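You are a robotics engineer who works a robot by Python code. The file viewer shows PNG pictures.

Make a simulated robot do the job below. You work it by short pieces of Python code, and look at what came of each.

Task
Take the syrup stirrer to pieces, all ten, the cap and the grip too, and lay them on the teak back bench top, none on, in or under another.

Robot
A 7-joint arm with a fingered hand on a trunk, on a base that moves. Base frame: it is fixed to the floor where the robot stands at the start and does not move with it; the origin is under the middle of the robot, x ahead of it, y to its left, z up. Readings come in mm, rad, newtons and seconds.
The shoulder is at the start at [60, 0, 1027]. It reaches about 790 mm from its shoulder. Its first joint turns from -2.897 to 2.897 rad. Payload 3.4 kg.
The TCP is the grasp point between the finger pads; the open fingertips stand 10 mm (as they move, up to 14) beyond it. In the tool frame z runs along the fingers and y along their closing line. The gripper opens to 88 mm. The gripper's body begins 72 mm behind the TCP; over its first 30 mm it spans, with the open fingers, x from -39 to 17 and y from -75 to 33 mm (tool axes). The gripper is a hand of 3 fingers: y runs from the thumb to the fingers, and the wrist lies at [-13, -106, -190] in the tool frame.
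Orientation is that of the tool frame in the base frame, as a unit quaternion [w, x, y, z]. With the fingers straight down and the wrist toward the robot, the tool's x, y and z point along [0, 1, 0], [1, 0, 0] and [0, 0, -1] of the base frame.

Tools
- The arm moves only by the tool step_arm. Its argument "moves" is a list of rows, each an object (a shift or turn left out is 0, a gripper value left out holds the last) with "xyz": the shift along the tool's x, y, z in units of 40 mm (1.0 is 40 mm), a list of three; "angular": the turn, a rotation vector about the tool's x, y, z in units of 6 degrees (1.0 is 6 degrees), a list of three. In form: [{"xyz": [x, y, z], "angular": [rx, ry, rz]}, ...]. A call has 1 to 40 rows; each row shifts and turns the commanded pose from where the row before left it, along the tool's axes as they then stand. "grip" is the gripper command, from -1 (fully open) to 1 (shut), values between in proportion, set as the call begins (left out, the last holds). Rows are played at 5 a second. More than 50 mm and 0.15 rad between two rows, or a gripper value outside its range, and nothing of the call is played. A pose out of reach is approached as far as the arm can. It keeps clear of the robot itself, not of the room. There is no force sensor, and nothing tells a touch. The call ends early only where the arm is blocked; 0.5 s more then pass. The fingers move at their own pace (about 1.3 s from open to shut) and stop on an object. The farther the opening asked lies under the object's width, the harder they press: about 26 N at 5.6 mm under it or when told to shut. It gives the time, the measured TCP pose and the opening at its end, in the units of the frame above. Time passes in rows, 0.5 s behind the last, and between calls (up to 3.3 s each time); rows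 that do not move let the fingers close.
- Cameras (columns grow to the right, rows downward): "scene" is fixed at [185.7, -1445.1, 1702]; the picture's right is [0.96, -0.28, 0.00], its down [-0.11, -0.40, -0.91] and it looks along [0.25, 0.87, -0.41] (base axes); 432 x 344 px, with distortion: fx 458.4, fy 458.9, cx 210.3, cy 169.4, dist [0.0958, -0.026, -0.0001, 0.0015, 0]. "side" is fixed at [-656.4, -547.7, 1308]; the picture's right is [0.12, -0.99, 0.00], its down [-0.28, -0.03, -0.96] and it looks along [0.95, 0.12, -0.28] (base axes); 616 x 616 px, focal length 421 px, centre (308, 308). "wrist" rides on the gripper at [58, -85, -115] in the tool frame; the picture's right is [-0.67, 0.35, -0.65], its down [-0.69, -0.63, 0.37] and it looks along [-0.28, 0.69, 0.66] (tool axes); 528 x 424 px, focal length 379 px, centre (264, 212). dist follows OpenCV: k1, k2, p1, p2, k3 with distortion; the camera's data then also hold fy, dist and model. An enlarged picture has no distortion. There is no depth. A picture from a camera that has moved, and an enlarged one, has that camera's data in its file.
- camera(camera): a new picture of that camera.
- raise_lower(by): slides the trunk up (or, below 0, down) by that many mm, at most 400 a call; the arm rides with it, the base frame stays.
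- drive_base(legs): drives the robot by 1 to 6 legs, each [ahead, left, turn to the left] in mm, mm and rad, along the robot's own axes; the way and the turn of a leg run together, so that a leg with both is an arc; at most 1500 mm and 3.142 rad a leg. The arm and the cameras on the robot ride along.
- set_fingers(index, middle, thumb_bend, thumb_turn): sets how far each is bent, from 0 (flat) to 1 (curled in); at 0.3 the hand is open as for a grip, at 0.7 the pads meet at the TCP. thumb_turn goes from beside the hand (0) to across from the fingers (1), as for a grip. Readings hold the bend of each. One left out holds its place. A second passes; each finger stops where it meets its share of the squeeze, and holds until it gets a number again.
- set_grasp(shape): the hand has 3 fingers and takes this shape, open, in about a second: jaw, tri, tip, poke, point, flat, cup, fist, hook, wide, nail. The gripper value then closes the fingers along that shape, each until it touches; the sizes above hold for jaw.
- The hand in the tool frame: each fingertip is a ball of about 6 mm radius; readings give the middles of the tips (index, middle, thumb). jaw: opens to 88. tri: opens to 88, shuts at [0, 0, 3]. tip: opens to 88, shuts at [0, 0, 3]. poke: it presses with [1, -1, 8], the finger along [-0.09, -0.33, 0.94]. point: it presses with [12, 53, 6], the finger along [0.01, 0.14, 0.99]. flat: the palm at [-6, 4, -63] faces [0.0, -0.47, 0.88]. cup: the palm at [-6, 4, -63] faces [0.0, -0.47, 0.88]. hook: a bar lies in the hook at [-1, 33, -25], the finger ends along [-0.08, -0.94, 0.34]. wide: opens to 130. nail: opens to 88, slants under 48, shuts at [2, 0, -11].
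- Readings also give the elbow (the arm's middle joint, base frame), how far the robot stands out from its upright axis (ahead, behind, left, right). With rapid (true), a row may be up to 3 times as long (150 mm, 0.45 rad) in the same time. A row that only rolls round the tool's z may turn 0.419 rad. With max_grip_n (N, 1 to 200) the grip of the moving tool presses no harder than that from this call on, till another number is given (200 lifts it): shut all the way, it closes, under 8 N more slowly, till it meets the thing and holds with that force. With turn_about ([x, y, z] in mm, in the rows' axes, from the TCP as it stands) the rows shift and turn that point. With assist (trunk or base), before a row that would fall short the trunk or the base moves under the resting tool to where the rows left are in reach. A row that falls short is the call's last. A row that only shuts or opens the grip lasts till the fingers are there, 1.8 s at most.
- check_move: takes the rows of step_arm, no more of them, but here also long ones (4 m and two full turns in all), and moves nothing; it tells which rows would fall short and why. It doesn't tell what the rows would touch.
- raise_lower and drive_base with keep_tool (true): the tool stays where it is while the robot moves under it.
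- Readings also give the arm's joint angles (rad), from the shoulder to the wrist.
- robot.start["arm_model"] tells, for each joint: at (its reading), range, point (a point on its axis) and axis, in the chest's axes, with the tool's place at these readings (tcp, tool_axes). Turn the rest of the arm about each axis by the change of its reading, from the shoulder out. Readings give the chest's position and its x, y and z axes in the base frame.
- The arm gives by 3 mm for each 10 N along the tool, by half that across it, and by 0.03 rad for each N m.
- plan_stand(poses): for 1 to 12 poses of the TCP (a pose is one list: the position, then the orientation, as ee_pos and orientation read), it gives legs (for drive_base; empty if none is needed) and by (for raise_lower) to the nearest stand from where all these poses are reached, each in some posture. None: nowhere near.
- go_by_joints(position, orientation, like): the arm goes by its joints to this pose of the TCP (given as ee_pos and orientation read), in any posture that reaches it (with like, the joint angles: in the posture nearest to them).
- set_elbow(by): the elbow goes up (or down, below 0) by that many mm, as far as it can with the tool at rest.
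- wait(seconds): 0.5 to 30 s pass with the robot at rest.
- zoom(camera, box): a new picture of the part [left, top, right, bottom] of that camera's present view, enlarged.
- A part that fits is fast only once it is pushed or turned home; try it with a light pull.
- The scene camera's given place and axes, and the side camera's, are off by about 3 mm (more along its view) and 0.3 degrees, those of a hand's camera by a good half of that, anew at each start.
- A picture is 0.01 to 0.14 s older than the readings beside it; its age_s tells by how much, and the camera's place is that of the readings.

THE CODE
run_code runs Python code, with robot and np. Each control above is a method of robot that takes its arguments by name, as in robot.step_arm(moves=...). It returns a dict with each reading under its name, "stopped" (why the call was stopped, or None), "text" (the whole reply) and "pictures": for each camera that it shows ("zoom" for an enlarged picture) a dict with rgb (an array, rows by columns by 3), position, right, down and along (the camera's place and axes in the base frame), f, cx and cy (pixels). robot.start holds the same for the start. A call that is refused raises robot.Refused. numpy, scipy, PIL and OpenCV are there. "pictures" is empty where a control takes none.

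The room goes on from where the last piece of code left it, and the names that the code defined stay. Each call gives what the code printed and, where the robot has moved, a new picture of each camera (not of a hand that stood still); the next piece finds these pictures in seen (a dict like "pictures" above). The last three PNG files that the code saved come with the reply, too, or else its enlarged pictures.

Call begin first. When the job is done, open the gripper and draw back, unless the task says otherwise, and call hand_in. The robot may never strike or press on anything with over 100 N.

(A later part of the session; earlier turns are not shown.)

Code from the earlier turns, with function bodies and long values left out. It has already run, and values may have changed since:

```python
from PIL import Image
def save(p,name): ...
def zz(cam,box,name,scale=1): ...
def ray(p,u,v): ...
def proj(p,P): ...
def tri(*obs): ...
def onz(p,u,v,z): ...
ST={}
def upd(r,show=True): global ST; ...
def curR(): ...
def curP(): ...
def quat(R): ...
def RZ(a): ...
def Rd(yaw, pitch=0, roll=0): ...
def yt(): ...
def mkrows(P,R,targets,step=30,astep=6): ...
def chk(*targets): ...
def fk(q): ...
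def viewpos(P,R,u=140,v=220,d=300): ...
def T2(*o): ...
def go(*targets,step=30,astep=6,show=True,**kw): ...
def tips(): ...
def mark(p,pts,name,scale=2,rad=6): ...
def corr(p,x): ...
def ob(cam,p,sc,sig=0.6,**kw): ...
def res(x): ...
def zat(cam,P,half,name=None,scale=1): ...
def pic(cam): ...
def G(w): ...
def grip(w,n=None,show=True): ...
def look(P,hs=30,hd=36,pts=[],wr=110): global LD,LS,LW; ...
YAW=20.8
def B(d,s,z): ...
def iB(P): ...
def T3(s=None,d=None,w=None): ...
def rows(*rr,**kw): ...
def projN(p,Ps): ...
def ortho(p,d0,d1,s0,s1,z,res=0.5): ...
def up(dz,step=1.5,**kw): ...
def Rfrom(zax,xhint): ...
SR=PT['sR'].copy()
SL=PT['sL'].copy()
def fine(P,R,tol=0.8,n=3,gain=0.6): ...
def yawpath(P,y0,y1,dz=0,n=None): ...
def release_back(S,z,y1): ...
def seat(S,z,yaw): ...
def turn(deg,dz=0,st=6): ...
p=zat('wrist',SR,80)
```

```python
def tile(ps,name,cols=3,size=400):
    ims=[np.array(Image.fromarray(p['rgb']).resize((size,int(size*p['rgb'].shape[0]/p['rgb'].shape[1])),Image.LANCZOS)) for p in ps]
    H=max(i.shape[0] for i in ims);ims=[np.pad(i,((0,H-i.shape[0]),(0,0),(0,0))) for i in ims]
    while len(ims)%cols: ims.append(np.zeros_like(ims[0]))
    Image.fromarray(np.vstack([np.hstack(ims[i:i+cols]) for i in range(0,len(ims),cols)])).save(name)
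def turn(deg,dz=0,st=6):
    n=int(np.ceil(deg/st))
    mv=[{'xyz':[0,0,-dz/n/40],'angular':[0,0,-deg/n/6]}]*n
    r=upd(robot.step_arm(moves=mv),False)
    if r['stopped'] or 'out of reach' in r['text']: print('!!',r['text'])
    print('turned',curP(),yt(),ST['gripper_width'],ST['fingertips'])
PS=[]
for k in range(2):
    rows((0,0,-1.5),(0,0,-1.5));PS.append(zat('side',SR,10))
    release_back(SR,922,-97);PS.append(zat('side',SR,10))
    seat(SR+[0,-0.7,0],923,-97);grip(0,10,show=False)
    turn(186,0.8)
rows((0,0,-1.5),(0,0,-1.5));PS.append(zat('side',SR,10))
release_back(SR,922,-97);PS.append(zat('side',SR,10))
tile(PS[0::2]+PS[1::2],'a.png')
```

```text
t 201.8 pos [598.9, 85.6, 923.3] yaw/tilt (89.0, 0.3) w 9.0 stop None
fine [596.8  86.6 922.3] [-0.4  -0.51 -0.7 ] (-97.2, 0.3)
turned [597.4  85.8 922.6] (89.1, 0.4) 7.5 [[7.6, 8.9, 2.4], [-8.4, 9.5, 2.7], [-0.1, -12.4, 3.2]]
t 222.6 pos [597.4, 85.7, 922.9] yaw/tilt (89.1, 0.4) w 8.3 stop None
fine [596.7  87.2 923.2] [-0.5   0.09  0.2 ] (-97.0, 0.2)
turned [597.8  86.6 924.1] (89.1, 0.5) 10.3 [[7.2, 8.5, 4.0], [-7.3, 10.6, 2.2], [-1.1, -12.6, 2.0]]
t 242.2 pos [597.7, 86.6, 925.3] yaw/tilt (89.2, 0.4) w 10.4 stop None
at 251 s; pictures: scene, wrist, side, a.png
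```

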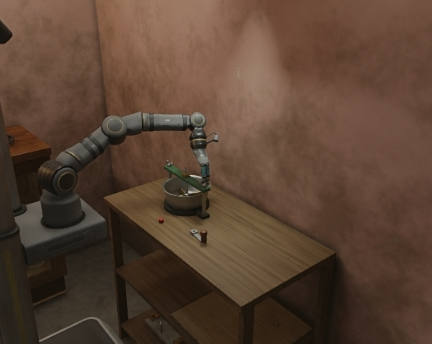

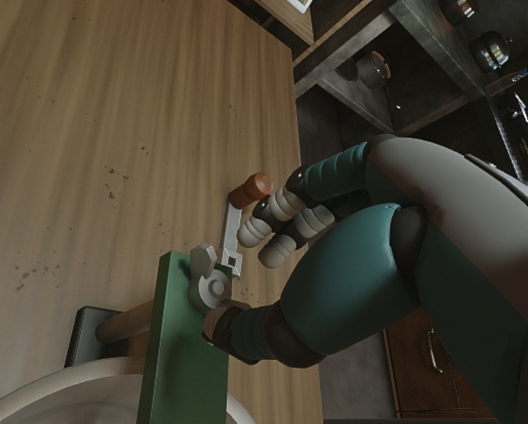

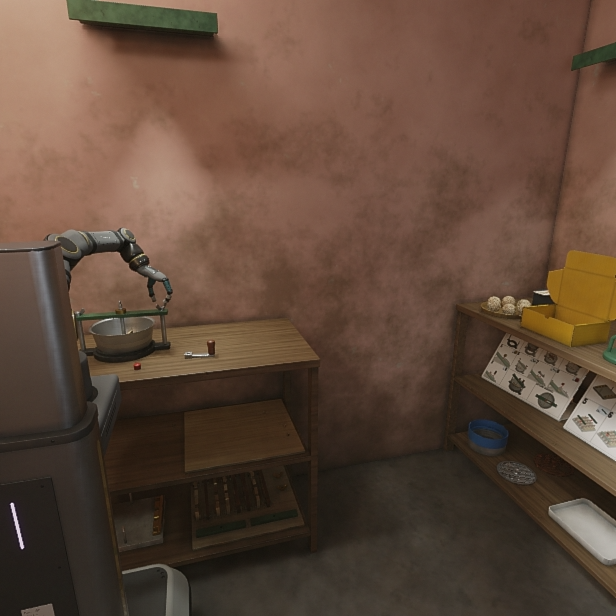

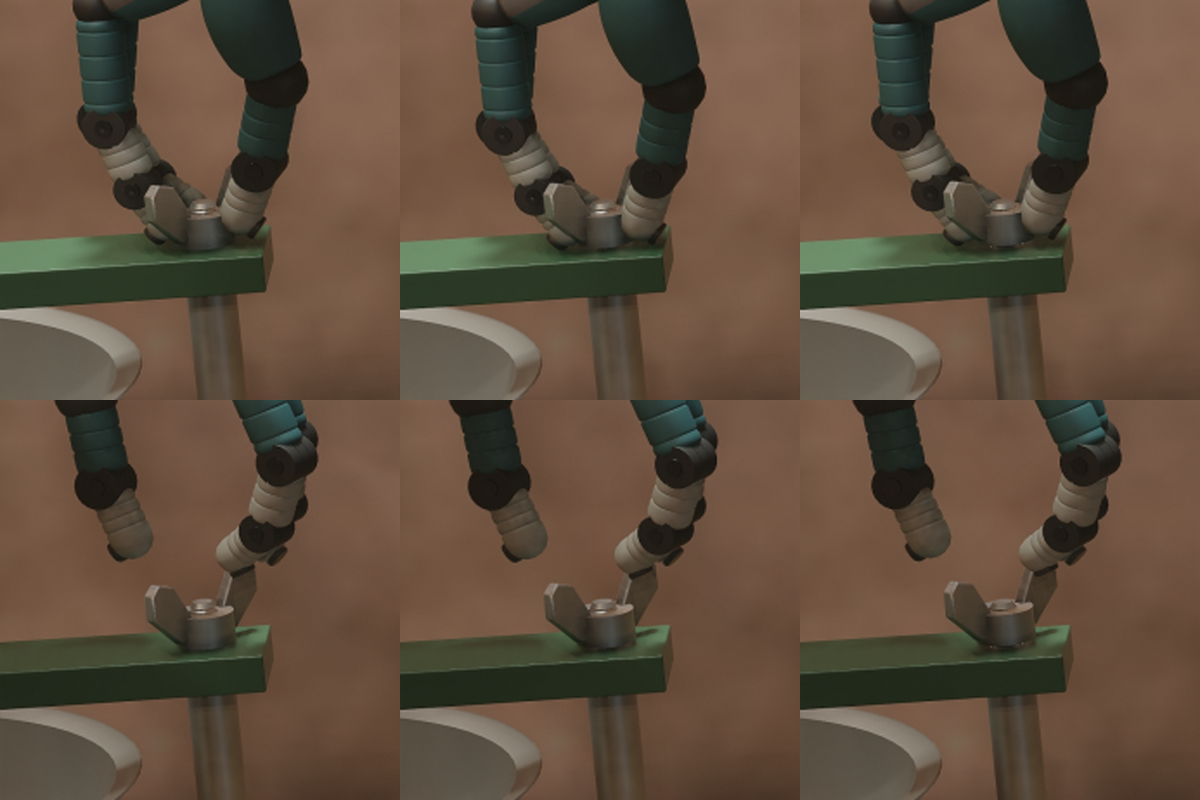

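```python
NS={'R':3.3}
def nutbot(k): return 910.4+0.62*NS[k]
def stroke(k,S,y0=-97,deg=186,pull=0):
    z=max(922.5,nutbot(k)+9)
    seat(S,z,y0);grip(0,10,show=False)
    turn(deg,0.7);NS[k]+=1
def back(k,S,y0=-97):
    release_back(S,max(922.5,nutbot(k)+10),y0)
PS=[]
SRc=SR+[0,-0.7,0]
for k in range(4):
    stroke('R',SRc)
    rows((0,0,-1.5),(0,0,-1.5));PS.append(zat('side',SR,10))
    back('R',SRc);PS.append(zat('side',SR,10))
tile(PS[0::2]+PS[1::2],'a.png',4,350)
```

```text
fine [596.8  87.6 922. ] [-0.4   0.49 -0.5 ] (-97.1, 0.2)
turned [598.3  86.6 923.4] (89.1, 0.3) 12.9 [[7.0, 12.0, 2.8], [-8.5, 9.5, 3.1], [-0.5, -11.8, 1.7]]
t 262.2 pos [597.5, 85.2, 923.5] yaw/tilt (89.1, 0.3) w 12.8 stop None
fine [598.   88.1 923. ] [0.8  0.99 0.5 ] (-97.0, 0.5)
turned [596.3  84.9 923.6] (88.7, 0.6) 10.8 [[7.0, 8.8, 3.6], [-8.2, 11.1, 2.9], [-0.1, -12.0, 2.4]]
t 282.2 pos [598.1, 86.9, 923.8] yaw/tilt (88.9, 0.6) w 10.8 stop None
fine [597.   87.8 921.8] [-0.2   0.69 -0.89] (-97.1, 0.3)
turned [598.5  86.3 923.6] (88.5, 0.5) 9.2 [[7.8, 11.0, 3.6], [-8.5, 9.2, 3.1], [0.4, -12.3, 1.7]]
t 302.6 pos [599.3, 87.1, 924.2] yaw/tilt (88.7, 0.3) w 9.2 stop None
fine [595.2  86.9 922.7] [-2.   -0.21 -0.61] (-96.9, 0.1)
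turned [597.1  87.4 923.4] (89.2, 0.3) 9.2 [[7.2, 9.5, 3.7], [-8.2, 8.4, 2.8], [-0.9, -11.7, 1.6]]
t 322.7 pos [598.3, 87.0, 924.4] yaw/tilt (89.2, 0.1) w 9.2 stop None
at 331 s; pictures: scene, wrist, side, a.png
```

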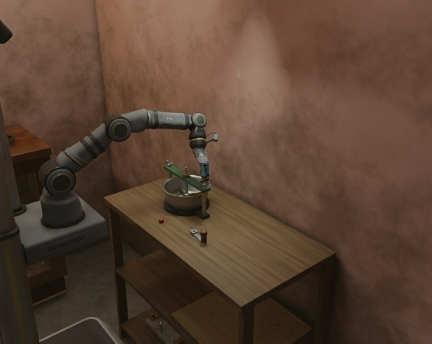

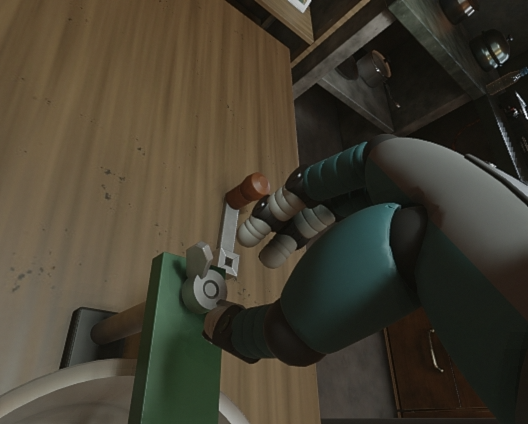

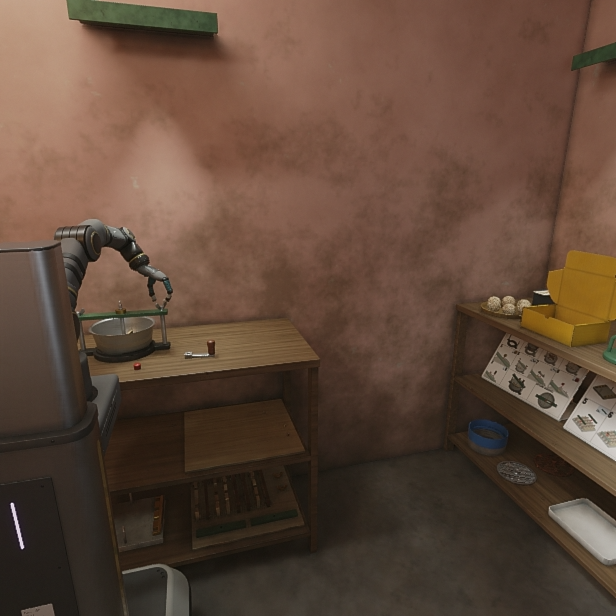

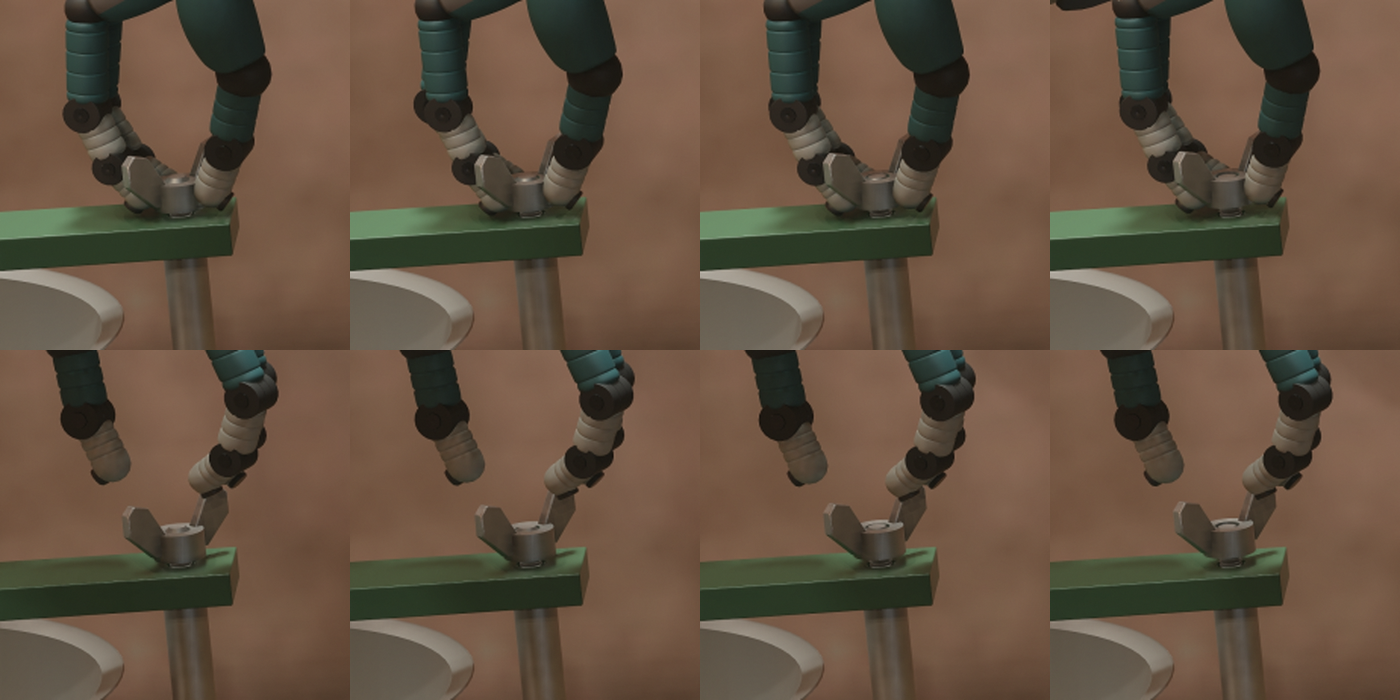

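```python
def back(k,S,y0=-97):
    release_back(S,max(922.5,nutbot(k)+13),y0)
def seat(S,z,yaw):
    R=Rd(yaw);tg=np.array([S[0],S[1],z])
    go((tg+[0,0,24],R),show=False)
    go((tg,R),step=6,show=False);fine(tg,R,1.0,2)
PS=[]
for k in range(5):
    stroke('R',SRc)
    rows((0,0,-1.5),(0,0,-1.5));PS.append(zat('side',SR,9))
    back('R',SRc);PS.append(zat('side',SR,9))
tile(PS[0::2]+PS[1::2],'a.png',5,300)
p=zat('wrist',SR,50);mark(p,[],'b.png',1.3)
print(ST['joint angles'],ST['elbow'],nutbot('R'))
```

```text
fine [599.2  87.  923.5] [ 2.   -0.11 -0.43] (-97.2, 0.5)
turned [597.2  86.5 924.3] (89.0, 0.3) 10.2 [[6.6, 9.4, 4.5], [-8.7, 11.7, 2.8], [-1.1, -11.7, 2.3]]
t 343.8 pos [596.6, 86.1, 924.9] yaw/tilt (89.0, 0.2) w 10.2 stop None
fine [597.   86.7 926.4] [-0.2  -0.41  1.85] (-97.1, 0.2)
turned [596.9  86.2 926.4] (89.2, 0.5) 7.5 [[6.5, 8.9, 4.1], [-8.7, 9.6, 2.7], [-0.5, -12.3, 1.4]]
t 364.3 pos [596.8, 87.6, 928.1] yaw/tilt (89.2, 0.4) w 7.4 stop None
fine [597.   87.9 925. ] [-0.2   0.79 -0.17] (-96.9, 0.2)
turned [597.6  87.2 924.3] (88.6, 0.6) 10.8 [[7.8, 9.7, 2.0], [-7.8, 9.1, 2.0], [1.5, -11.8, 2.0]]
t 383.9 pos [597.7, 86.1, 927.0] yaw/tilt (88.7, 0.5) w 10.7 stop None
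fine [598.1  86.8 924.9] [ 0.9  -0.31 -0.89] (-97.0, 0.1)
turned [598.4  87.2 924.8] (89.0, 0.4) 10.5 [[7.1, 10.4, 3.1], [-6.8, 11.0, 2.6], [0.0, -11.6, 3.9]]
t 404.4 pos [597.9, 86.2, 927.5] yaw/tilt (89.0, 0.5) w 10.5 stop None
fine [596.1  87.1 926.5] [-1.1  -0.01  0.09] (-97.0, 0.2)
turned [597.3  86.2 926.3] (89.3, 0.3) 8.4 [[8.4, 10.8, 3.0], [-8.0, 9.3, 2.8], [-1.0, -10.6, 2.4]]
t 424.6 pos [596.0, 85.1, 929.3] yaw/tilt (89.4, 0.2) w 8.2 stop None
[0.353, 0.918, 0.435, 0.859, -0.92, 1.737, 2.054] [301.2, 96.0, 1159.3] 918.026
at 433 s; pictures: scene, wrist, side, a.png, b.png
```

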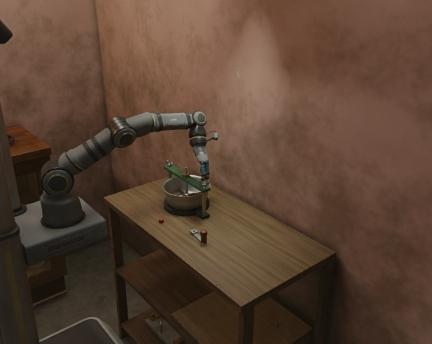

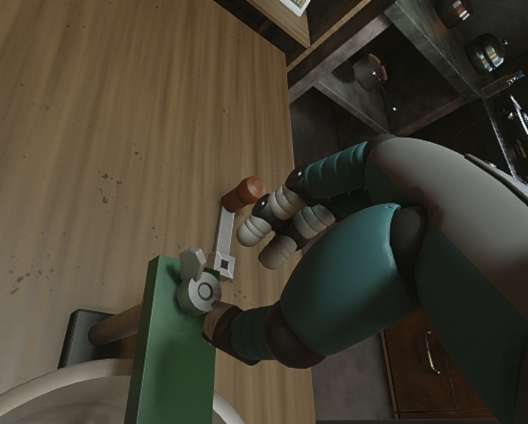

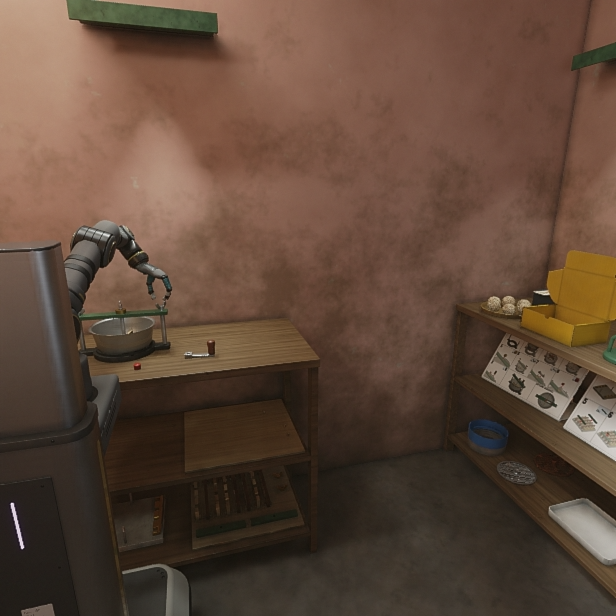

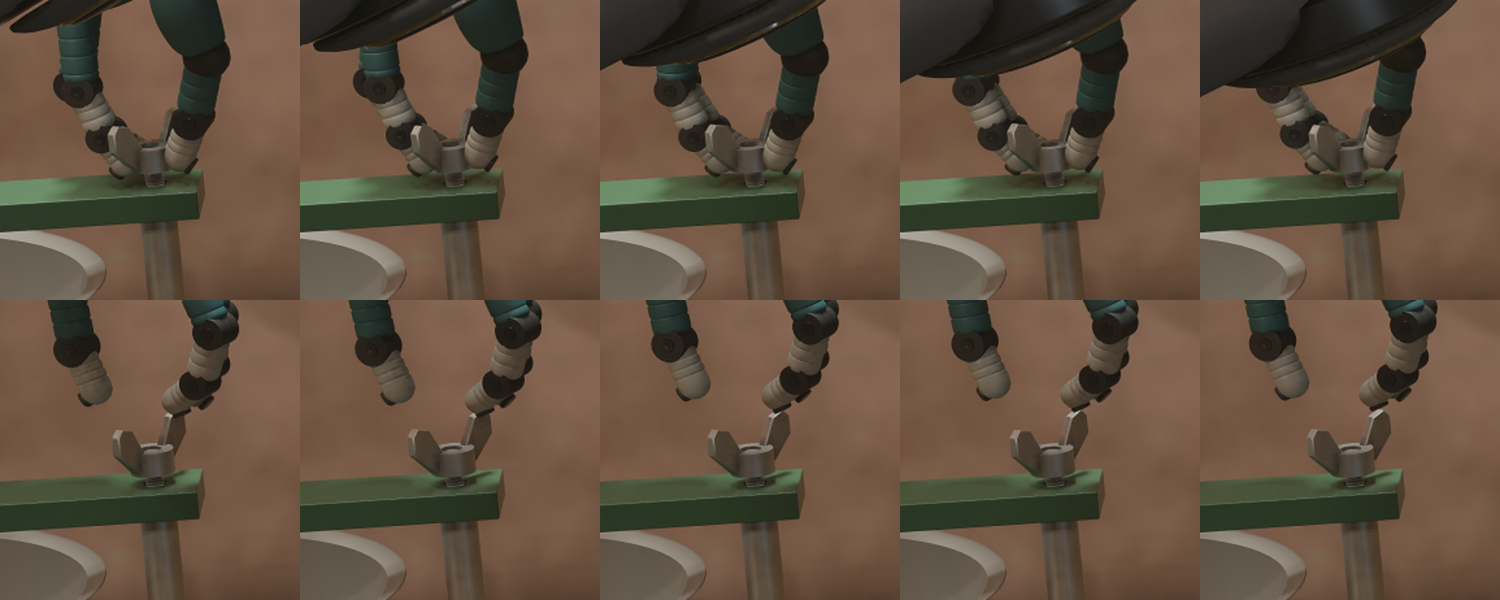

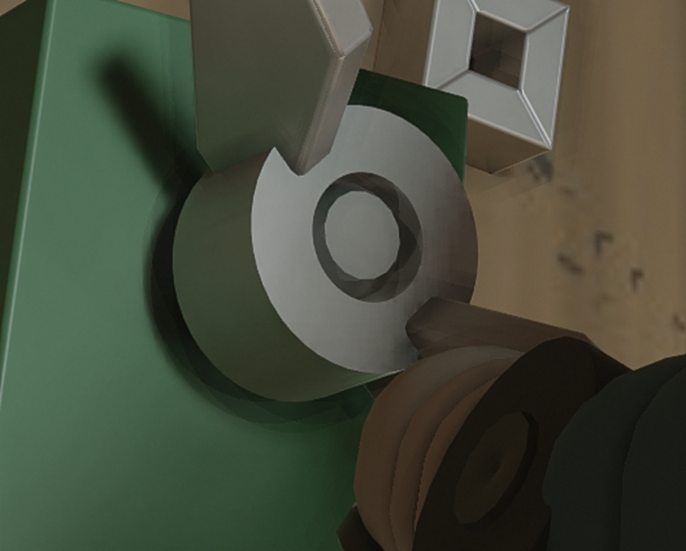

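```python
seat(SRc,924,-97);grip(0,10)
turn(117,1.5)
up(8,step=2)
p=zat('side',SR,12);mark(p,[],'a.png',1.2)
up(14,step=3)
look(SR+[0,0,15],hs=16,hd=18,wr=80)
```

```text
fine [596.8  86.8 924. ] [-0.4  -0.31  0.  ] (-97.2, 0.3)
t 436.5 pos [596.8, 86.9, 924.3] yaw/tilt (-97.1, 0.3) w 11.1 stop None
tips [[8.7, 11.0, 4.0], [-6.8, 9.8, 2.9], [-0.7, -12.7, 1.6]] bend [0.65, 0.67, 0.64, 1.0]
turned [598.5  85.8 925.8] (19.8, 0.3) 10.0 [[8.4, 9.5, 3.1], [-8.4, 8.7, 3.4], [-0.7, -12.1, 1.9]]
t 442.6 pos [598.0, 86.8, 933.8] yaw/tilt (19.8, 0.3) w 9.7 stop None
t 444.1 pos [597.5, 85.9, 948.9] yaw/tilt (19.8, 0.3) w 9.7 stop None
at 444 s; pictures: scene, wrist, side, a.png, b.png, c.png
```

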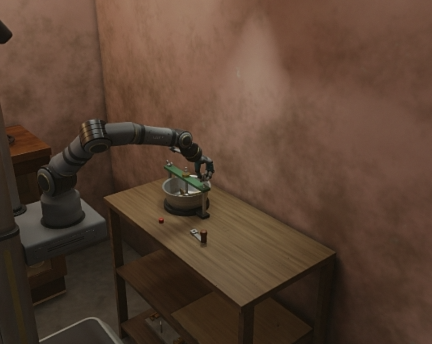

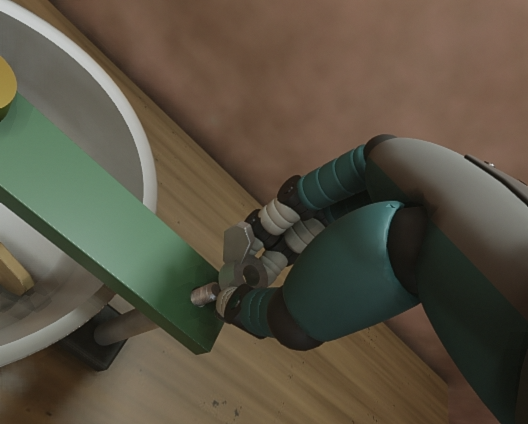

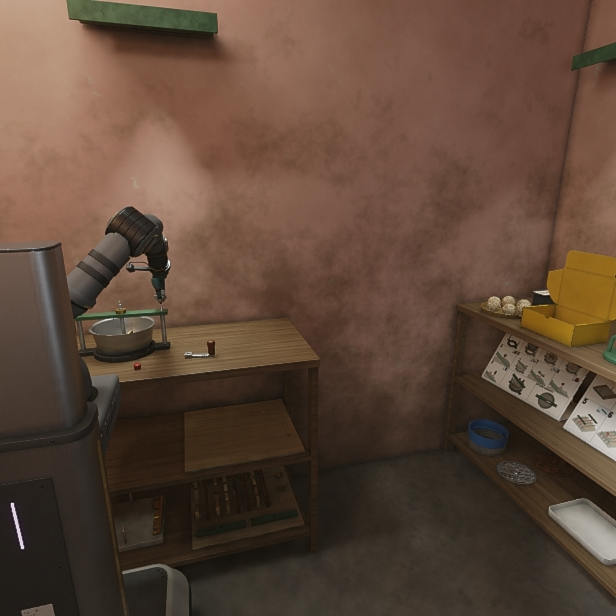

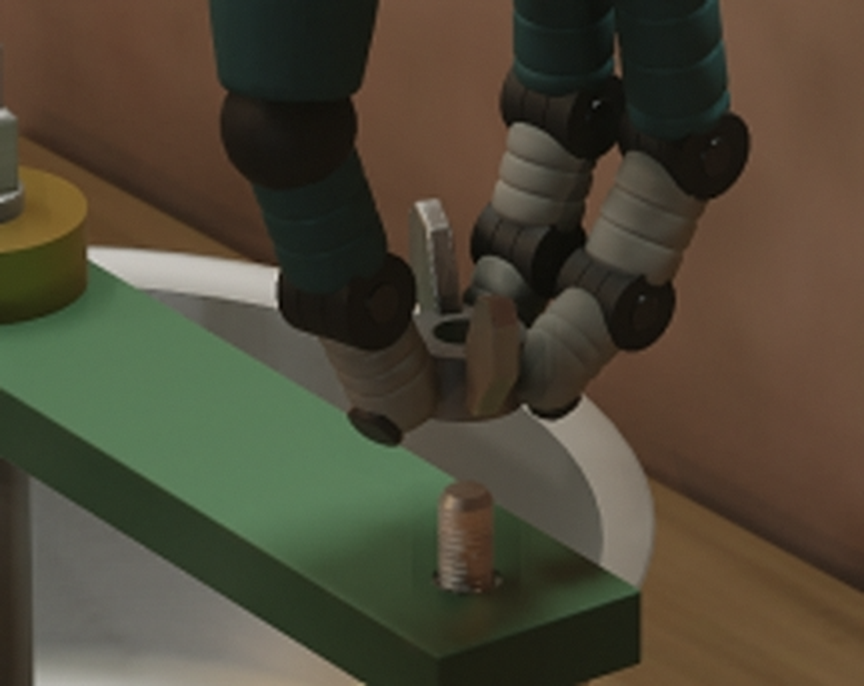

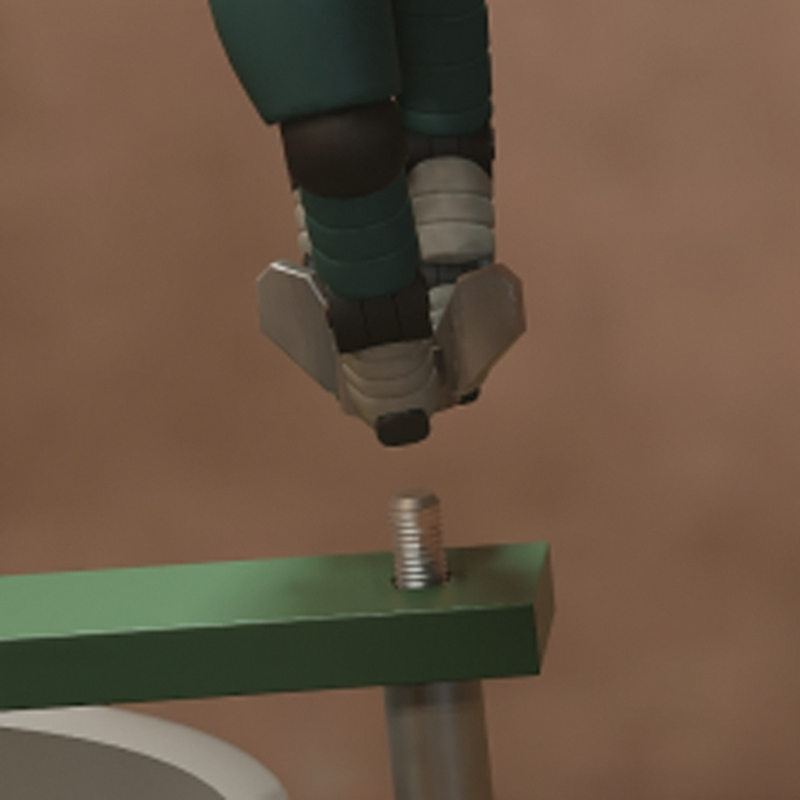

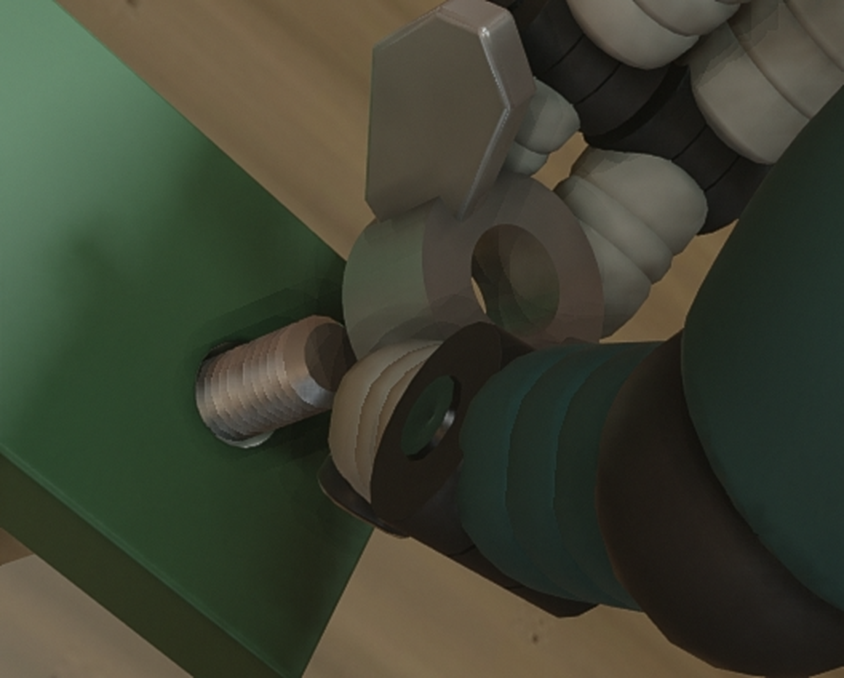

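```python
def place_small(d,s,zrel,yaw=YAW,zup=None,wopen=34):
    R=Rd(yaw);z0=curP()[2] if zup is None else zup
    go((curP()*[1,1,0]+[0,0,z0],None),step=12,show=False)
    go((B(d,s,z0),R),(B(d,s,zrel+25),R),step=22,show=False)
    go((B(d,s,zrel+5),R),step=6,show=False)
    go((curP()*[1,1,0]+[0,0,zrel],None),step=2)
    p1=zat('scene',curP(),14)
    grip(24,show=False);grip(wopen,show=False)
    up(45,step=10)
    p2=zat('scene',B(d,s,795),14);p3=zat('wrist',B(d,s,790),80)
    tile([p1,p2,p3],'a.png',3,450)
place_small(-165,10,789.5,zup=965)
```

```text
!!STOP time_s: 448.1
ee_pos: [397.1, 155.9, 890.4]
orientation: [-0.004, 0.565, 0.825, -0.002]
gripper_width: 9.3
shape: tri
bend: [0.66, 0.66, 0.65, 1.0]
fingertips: [[8.4, 9.5, 3.1], [-7.7, 9.8, 4.0], [-0.3, -10.7, 2.2]]
joint angles: [2.279, 0.305, 2.073, 2.559, -0.845, 0.15, 0.55]
elbow: [82.5, 3.0, 1286.1]
out of reach, approached as far as the arm can: row 14 (row 14: joint 4 at its end (1 is at the shoulder); short by 11.0 mm and 0.0 rad)
joints allow a turn about the tool's z of: [0.0, -3.84]
trunk travel left (down, up): [-501.0, 89.0]
robot x, y, heading: [23.8, 51.2, 0.388]
stands out: [430.0, 270.0, 268.0, 277.0]
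chest position: [22.0, 51.5, 1027.6]
chest axes: [[0.9257, 0.3783, 0.0005], [-0.3783, 0.9257, -0.0004], [-0.0007, 0.0002, 1.0]]
!!STOP time_s: 449.0
ee_pos: [399.4, 154.9, 879.1]
orientation: [-0.004, 0.565, 0.825, -0.002]
gripper_width: 9.3
shape: tri
bend: [0.66, 0.66, 0.65, 1.0]
fingertips: [[8.4, 9.5, 3.1], [-7.7, 9.8, 4.0], [-0.3, -10.7, 2.2]]
joint angles: [2.206, 0.239, 1.983, 2.557, -0.826, 0.08, 0.539]
elbow: [95.1, 20.0, 1284.5]
out of reach, approached as far as the arm can: row 3 (row 3: joint 4 at its end (1 is at the shoulder); short by 6.0 mm and 0.0 rad)
joints allow a turn about the tool's z of: [0.0, -3.84]
trunk travel left (down, up): [-501.0, 89.0]
robot x, y, heading: [23.8, 51.2, 0.388]
stands out: [432.0, 270.0, 268.0, 277.0]
chest position: [22.0, 51.5, 1027.6]
chest axes: [[0.9257, 0.3783, 0.0005], [-0.3783, 0.9257, -0.0004], [-0.0006, 0.0002, 1.0]]
!!STOP time_s: 451.9
ee_pos: [399.3, 156.0, 855.0]
orientation: [-0.004, 0.565, 0.825, -0.002]
gripper_width: 9.0
shape: tri
bend: [0.66, 0.66, 0.65, 1.0]
fingertips: [[8.4, 9.5, 3.1], [-6.9, 10.6, 4.2], [-0.8, -10.8, 1.9]]
joint angles: [1.719, 0.105, 1.475, 2.562, -0.791, -0.073, 0.548]
elbow: [119.6, 52.1, 1287.0]
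out of reach, approached as far as the arm can: row 14 (row 14: joint 4 at its end (1 is at the shoulder); short by 3.0 mm and 0.0 rad)
joints allow a turn about the tool's z of: [0.0, -3.84]
trunk travel left (down, up): [-501.0, 89.0]
robot x, y, heading: [23.8, 51.2, 0.388]
stands out: [434.0, 270.0, 268.0, 277.0]
chest position: [22.0, 51.5, 1027.6]
chest axes: [[0.9257, 0.3783, 0.0005], [-0.3783, 0.9257, -0.0004], [-0.0006, 0.0002, 1.0]]
t 451.9 pos [399.3, 156.0, 855.0] yaw/tilt (21.2, 0.5) w 9.0 stop None
t 456.0 pos [402.5, 158.1, 898.1] yaw/tilt (21.0, 0.8) w 34.5 stop None
at 456 s; pictures: scene, wrist, side, a.png
```

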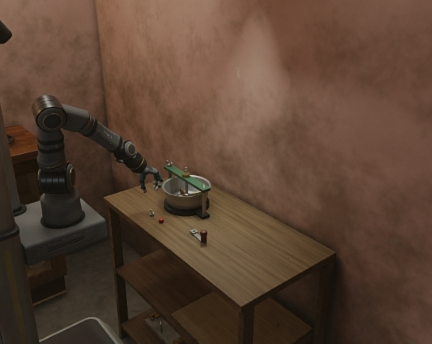

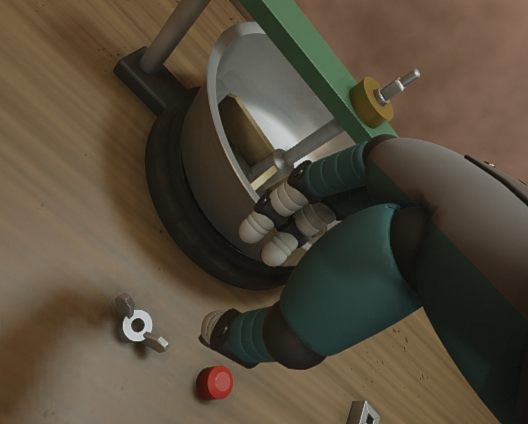

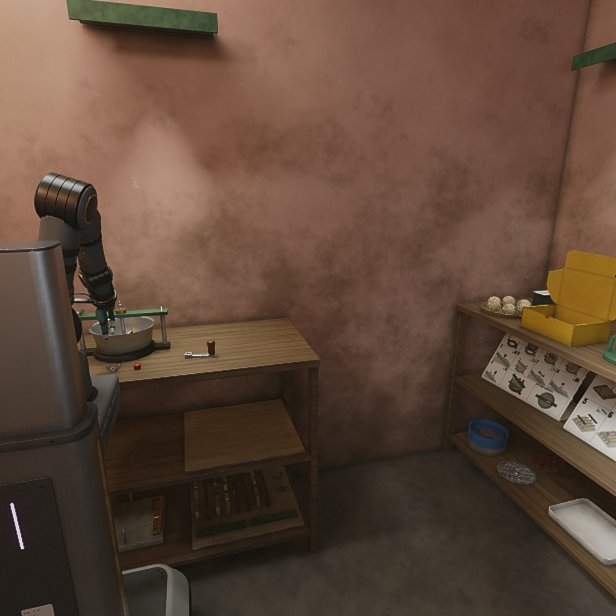

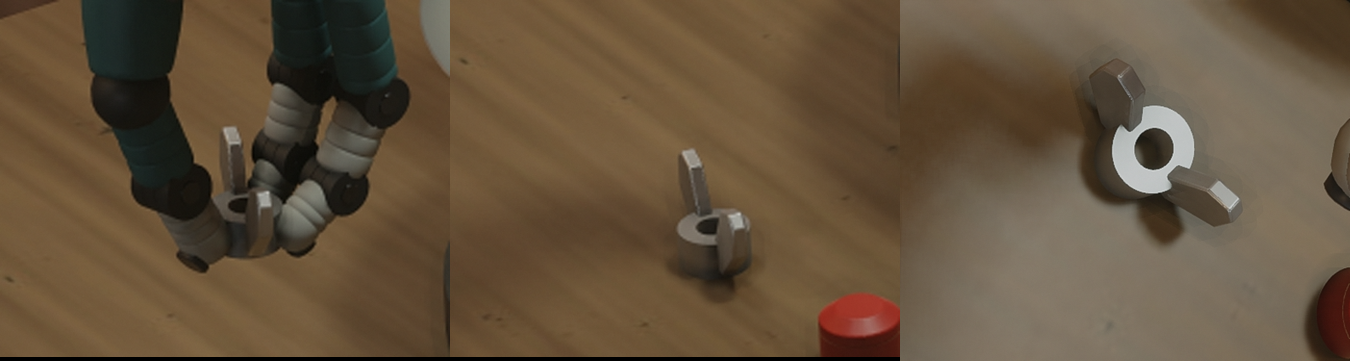

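```python
class Short(Exception): pass
def guard(r):
    if r['stopped'] or 'out of reach' in r['text'] or 'blocked' in r['text']:
        print('!!STOP',r['text']);raise Short()
def go(*targets,step=30,astep=6,show=True,**kw):
    rw=mkrows(curP(),curR(),targets,step,astep)
    for i in range(0,len(rw),40):
        r=upd(robot.step_arm(moves=rw[i:i+40],**kw),show=False);guard(r)
    upd(r,show);return r
def rows(*rr,show=True,**kw):
    mv=[{'xyz':(np.array(r[:3])/40).tolist(),'angular':(np.array(r[3:6] if len(r)>3 else [0,0,0])/6).tolist()} for r in rr]
    r=upd(robot.step_arm(moves=mv,**kw),show);guard(r);return r
def turn(deg,dz=0,st=6):
    n=int(np.ceil(deg/st))
    rows(*[(0,0,-dz/n,0,0,-deg/n)]*n,show=False)
    print('turned',curP(),yt(),ST['gripper_width'],ST['fingertips'])
go((B(-140,40,975),Rd(YAW)),(SL+[0,0,48],Rd(YAW)))
look(SL,hs=12,hd=12,wr=50)
for yaw in (-90,-77,110,120): print(yaw,chk((SL,Rd(YAW)),(SL,Rd(yaw))).split('\n')[0][:150])
print(ST['joint angles'])
```

```text
t 459.2 pos [506.7, 319.1, 969.9] yaw/tilt (20.6, 0.6) w 34.5 stop None
-90 every row is in reach
-77 every row is in reach
110 every row is in reach
120 every row is in reach
[0.651, 0.379, 0.937, 1.798, -0.812, 0.588, 0.747]
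at 459 s; pictures: scene, wrist, side, a.png, b.png, c.png
```

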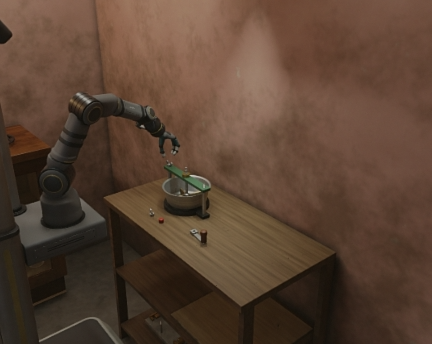

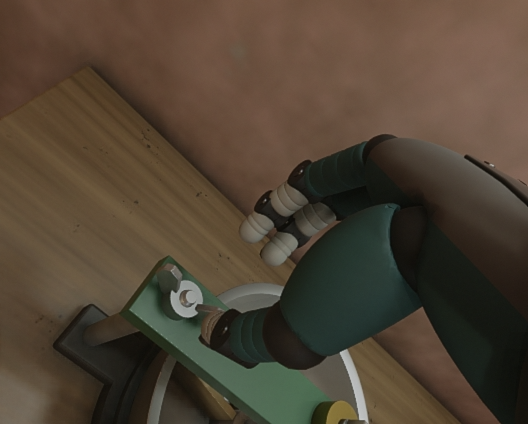

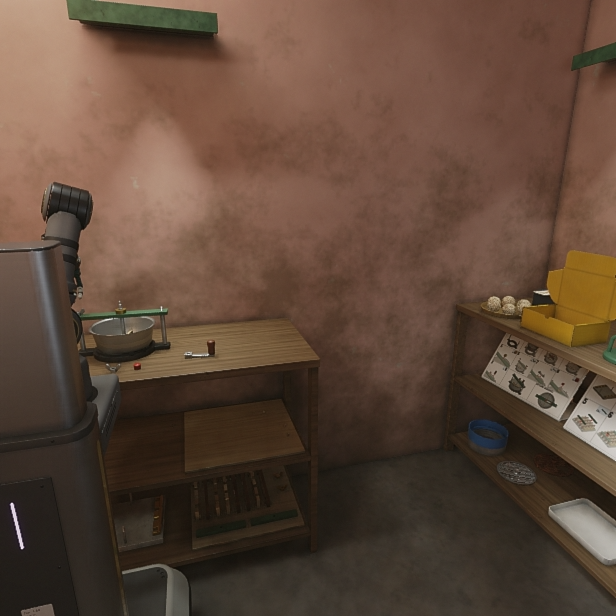

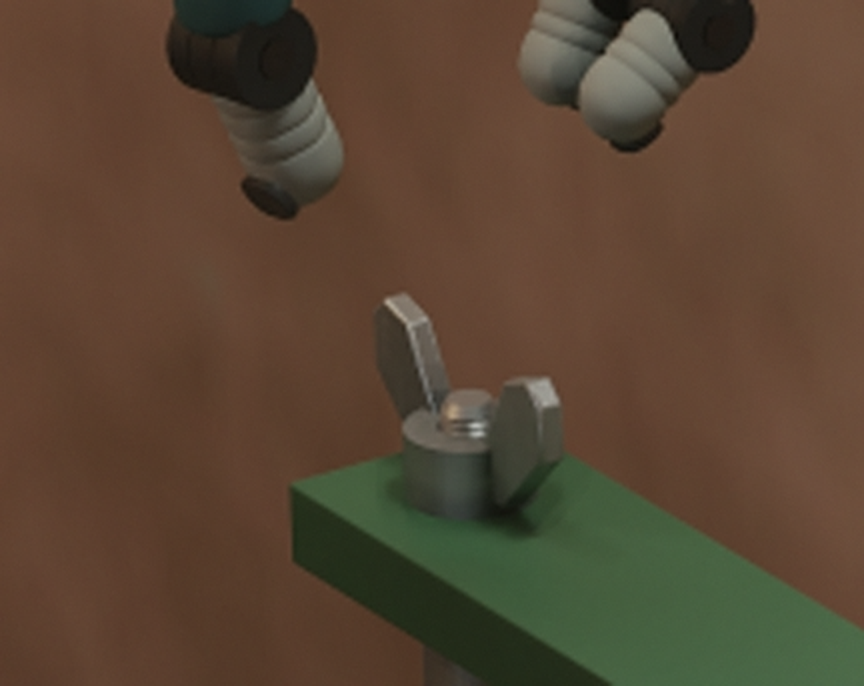

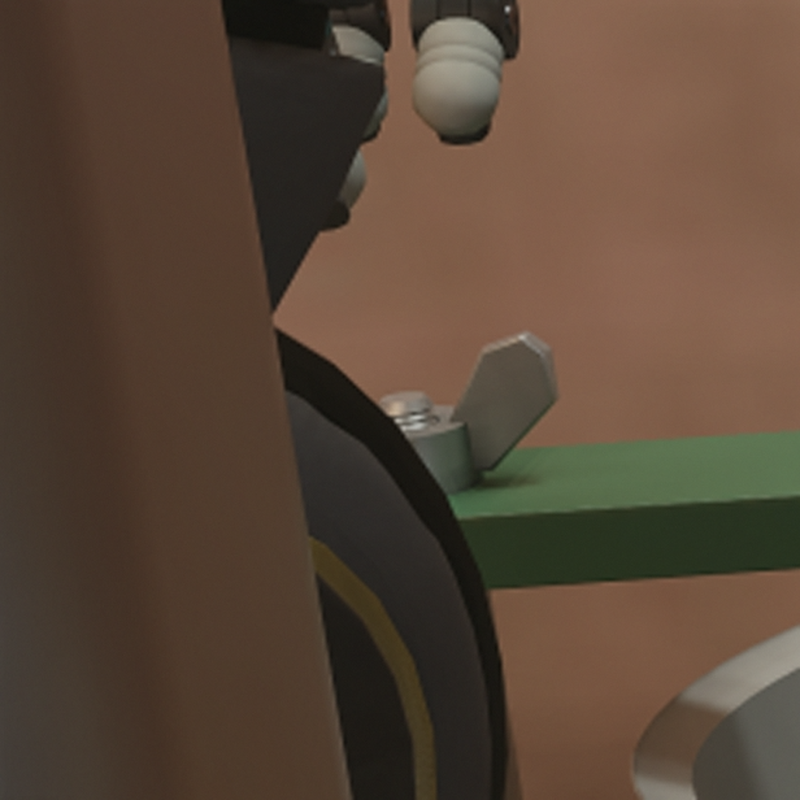

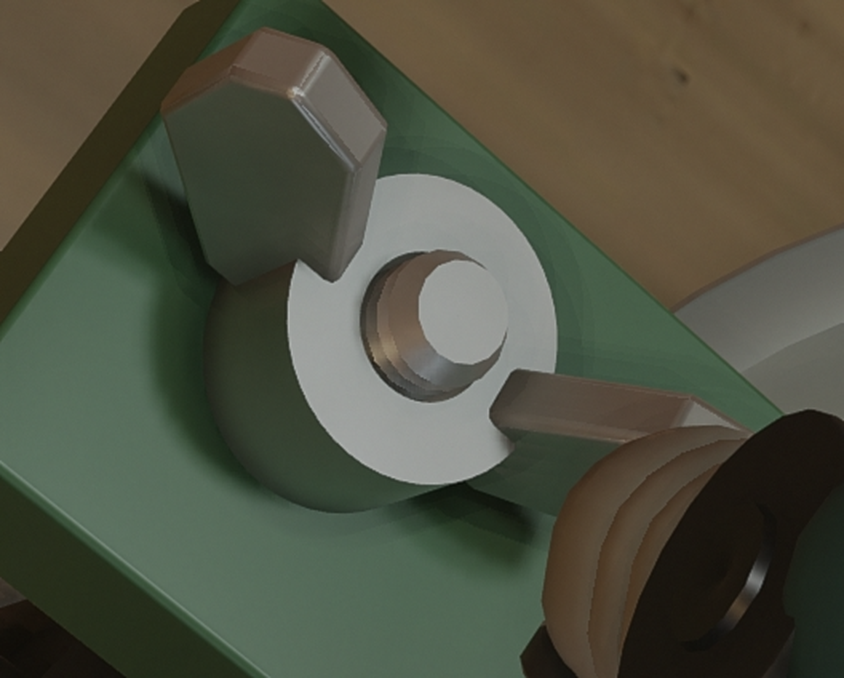

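```python
s,e=T3((469,396),(406,397),(463,312));print('stud',s,e)
SLc=(SL+s)/2+[0,-0.3,0]
grip(32,show=False)
seat(SLc,922.7,YAW);grip(0,10)
turn(42,0.2,st=3);PS=[zat('wrist',SL,70)]
turn(42,0.2);PS.append(zat('wrist',SL,70))
NS['L']=0.4
back('L',SLc,-81);PS.append(zat('wrist',SL,70))
stroke('L',SLc,-81);PS.append(zat('wrist',SL,70))
back('L',SLc,-81);PS.append(zat('wrist',SL,70));PS.append(zat('scene',SL,9))
tile(PS,'a.png',3,450)
```

```text
stud [508.  320.6 924.7] [0.3, 0.4, 0.3]
fine [508.  320.3 922.3] [-0.1  -0.37 -0.4 ] (21.1, 0.0)
t 465.0 pos [508.3, 321.2, 922.4] yaw/tilt (21.1, 0.0) w 12.7 stop None
tips [[7.2, 11.3, 2.3], [-7.6, 10.5, 2.6], [1.3, -12.5, 2.4]] bend [0.66, 0.65, 0.63, 1.0]
turned [507.8 320.7 922.7] (62.8, 0.2) 8.9 [[8.3, 9.8, 3.5], [-8.0, 10.8, 3.4], [0.1, -13.0, 2.3]]
turned [508.5 320.7 922.1] (105.2, 0.1) 11.0 [[7.4, 7.9, 2.0], [-6.6, 10.0, 3.0], [0.1, -13.0, 2.3]]
fine [508.9 320.6 922.4] [ 0.8  -0.07 -0.1 ] (-81.1, 0.1)
turned [509.7 320.9 921.7] (105.1, 0.7) 11.9 [[7.0, 8.9, 3.4], [-8.4, 7.6, 2.7], [-0.2, -13.2, 2.0]]
at 500 s; pictures: scene, wrist, side, a.png
```

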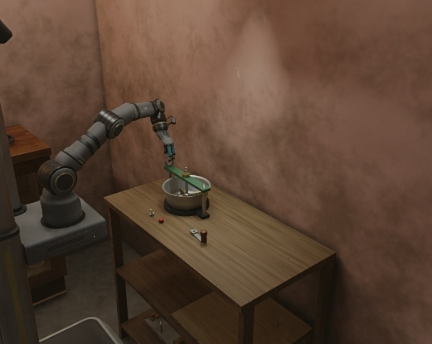

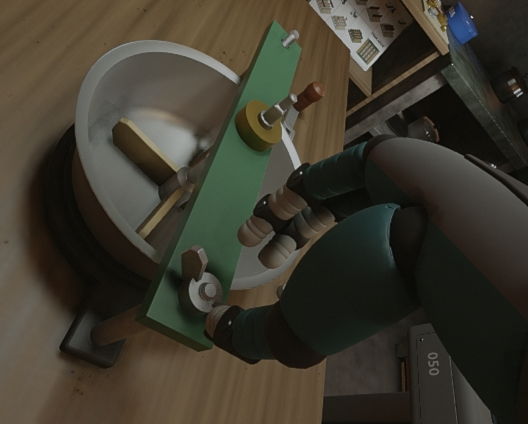

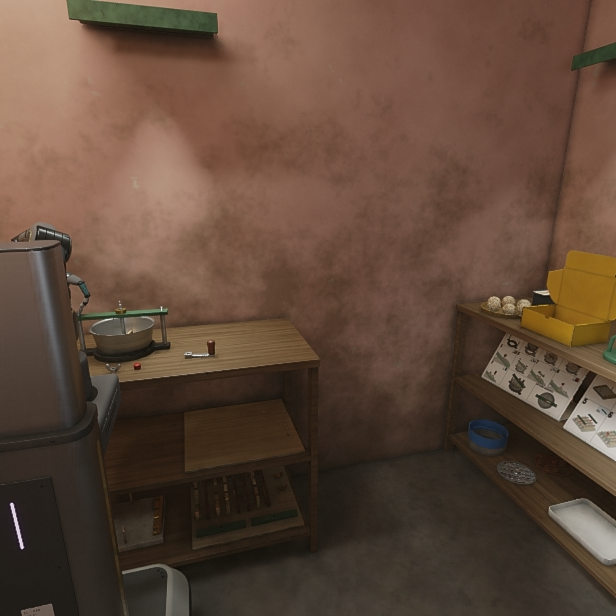

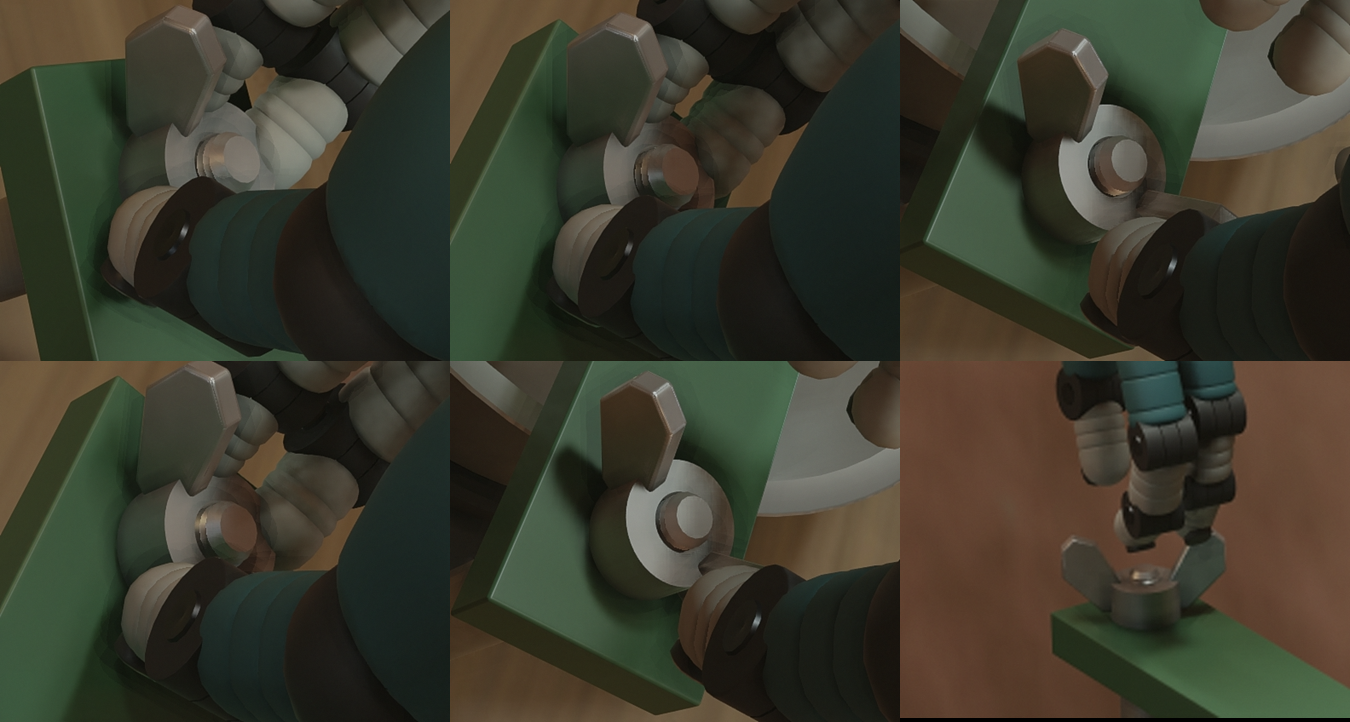

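```python
PS=[]
for k in range(8):
    stroke('L',SLc,-81);NS['L']=min(NS['L'],8)
    back('L',SLc,-81);PS.append(zat('scene',SL,7))
tile(PS,'a.png',4,350)
p=zat('wrist',SL,50);mark(p,[],'b.png',1.2)
```

```text
fine [509.3 320.9 924.1] [1.2  0.23 1.6 ] (-81.3, 0.1)
turned [509.1 320.9 925.5] (104.7, 0.2) 11.0 [[6.9, 10.5, 3.0], [-7.1, 9.1, 2.4], [-1.0, -13.0, 1.8]]
fine [508.7 320.9 923.1] [0.6  0.23 0.6 ] (-81.2, 0.3)
turned [509.7 319.1 922.5] (105.1, 0.4) 10.4 [[6.9, 10.8, 2.9], [-8.0, 10.2, 2.7], [-1.3, -12.1, 3.7]]
fine [508.5 321.  922.3] [ 0.4   0.33 -0.2 ] (-80.7, 0.2)
turned [509.4 319.8 921.7] (105.2, 0.6) 10.0 [[6.5, 10.4, 3.3], [-7.8, 8.6, 2.9], [-0.5, -13.2, 2.4]]
fine [508.3 320.3 923. ] [ 0.2  -0.37  0.5 ] (-81.1, 0.2)
turned [508.9 319.4 923.3] (105.5, 0.4) 9.9 [[7.1, 10.1, 3.2], [-7.0, 10.4, 3.2], [-0.9, -11.7, 1.8]]
fine [508.5 320.9 922.4] [ 0.4   0.23 -0.35] (-81.1, 0.3)
turned [508.8 321.  922.8] (105.2, 0.3) 9.7 [[7.8, 9.2, 2.8], [-6.7, 8.1, 3.7], [-1.2, -12.8, 1.8]]
fine [506.7 321.4 924.9] [-1.4   0.73  1.53] (-80.9, 0.3)
turned [510.1 321.3 922.3] (105.2, 0.5) 8.2 [[8.3, 8.4, 3.4], [-7.5, 9.7, 3.6], [-0.9, -11.6, 2.6]]
fine [507.7 320.1 924.1] [-0.4  -0.57  0.11] (-81.1, 0.1)
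turned [509.6 320.  924.4] (105.3, 0.0) 6.6 [[8.2, 7.8, 2.9], [-8.5, 9.5, 2.5], [-1.2, -11.8, 3.5]]
fine [507.  319.9 923.8] [-1.1  -0.77 -0.56] (-81.1, 0.3)
turned [509.4 320.7 924. ] (104.8, 0.7) 6.3 [[8.1, 10.4, 4.1], [-7.7, 7.7, 3.1], [-0.8, -12.5, 2.8]]
at 658 s; pictures: scene, wrist, side, a.png, b.png
```

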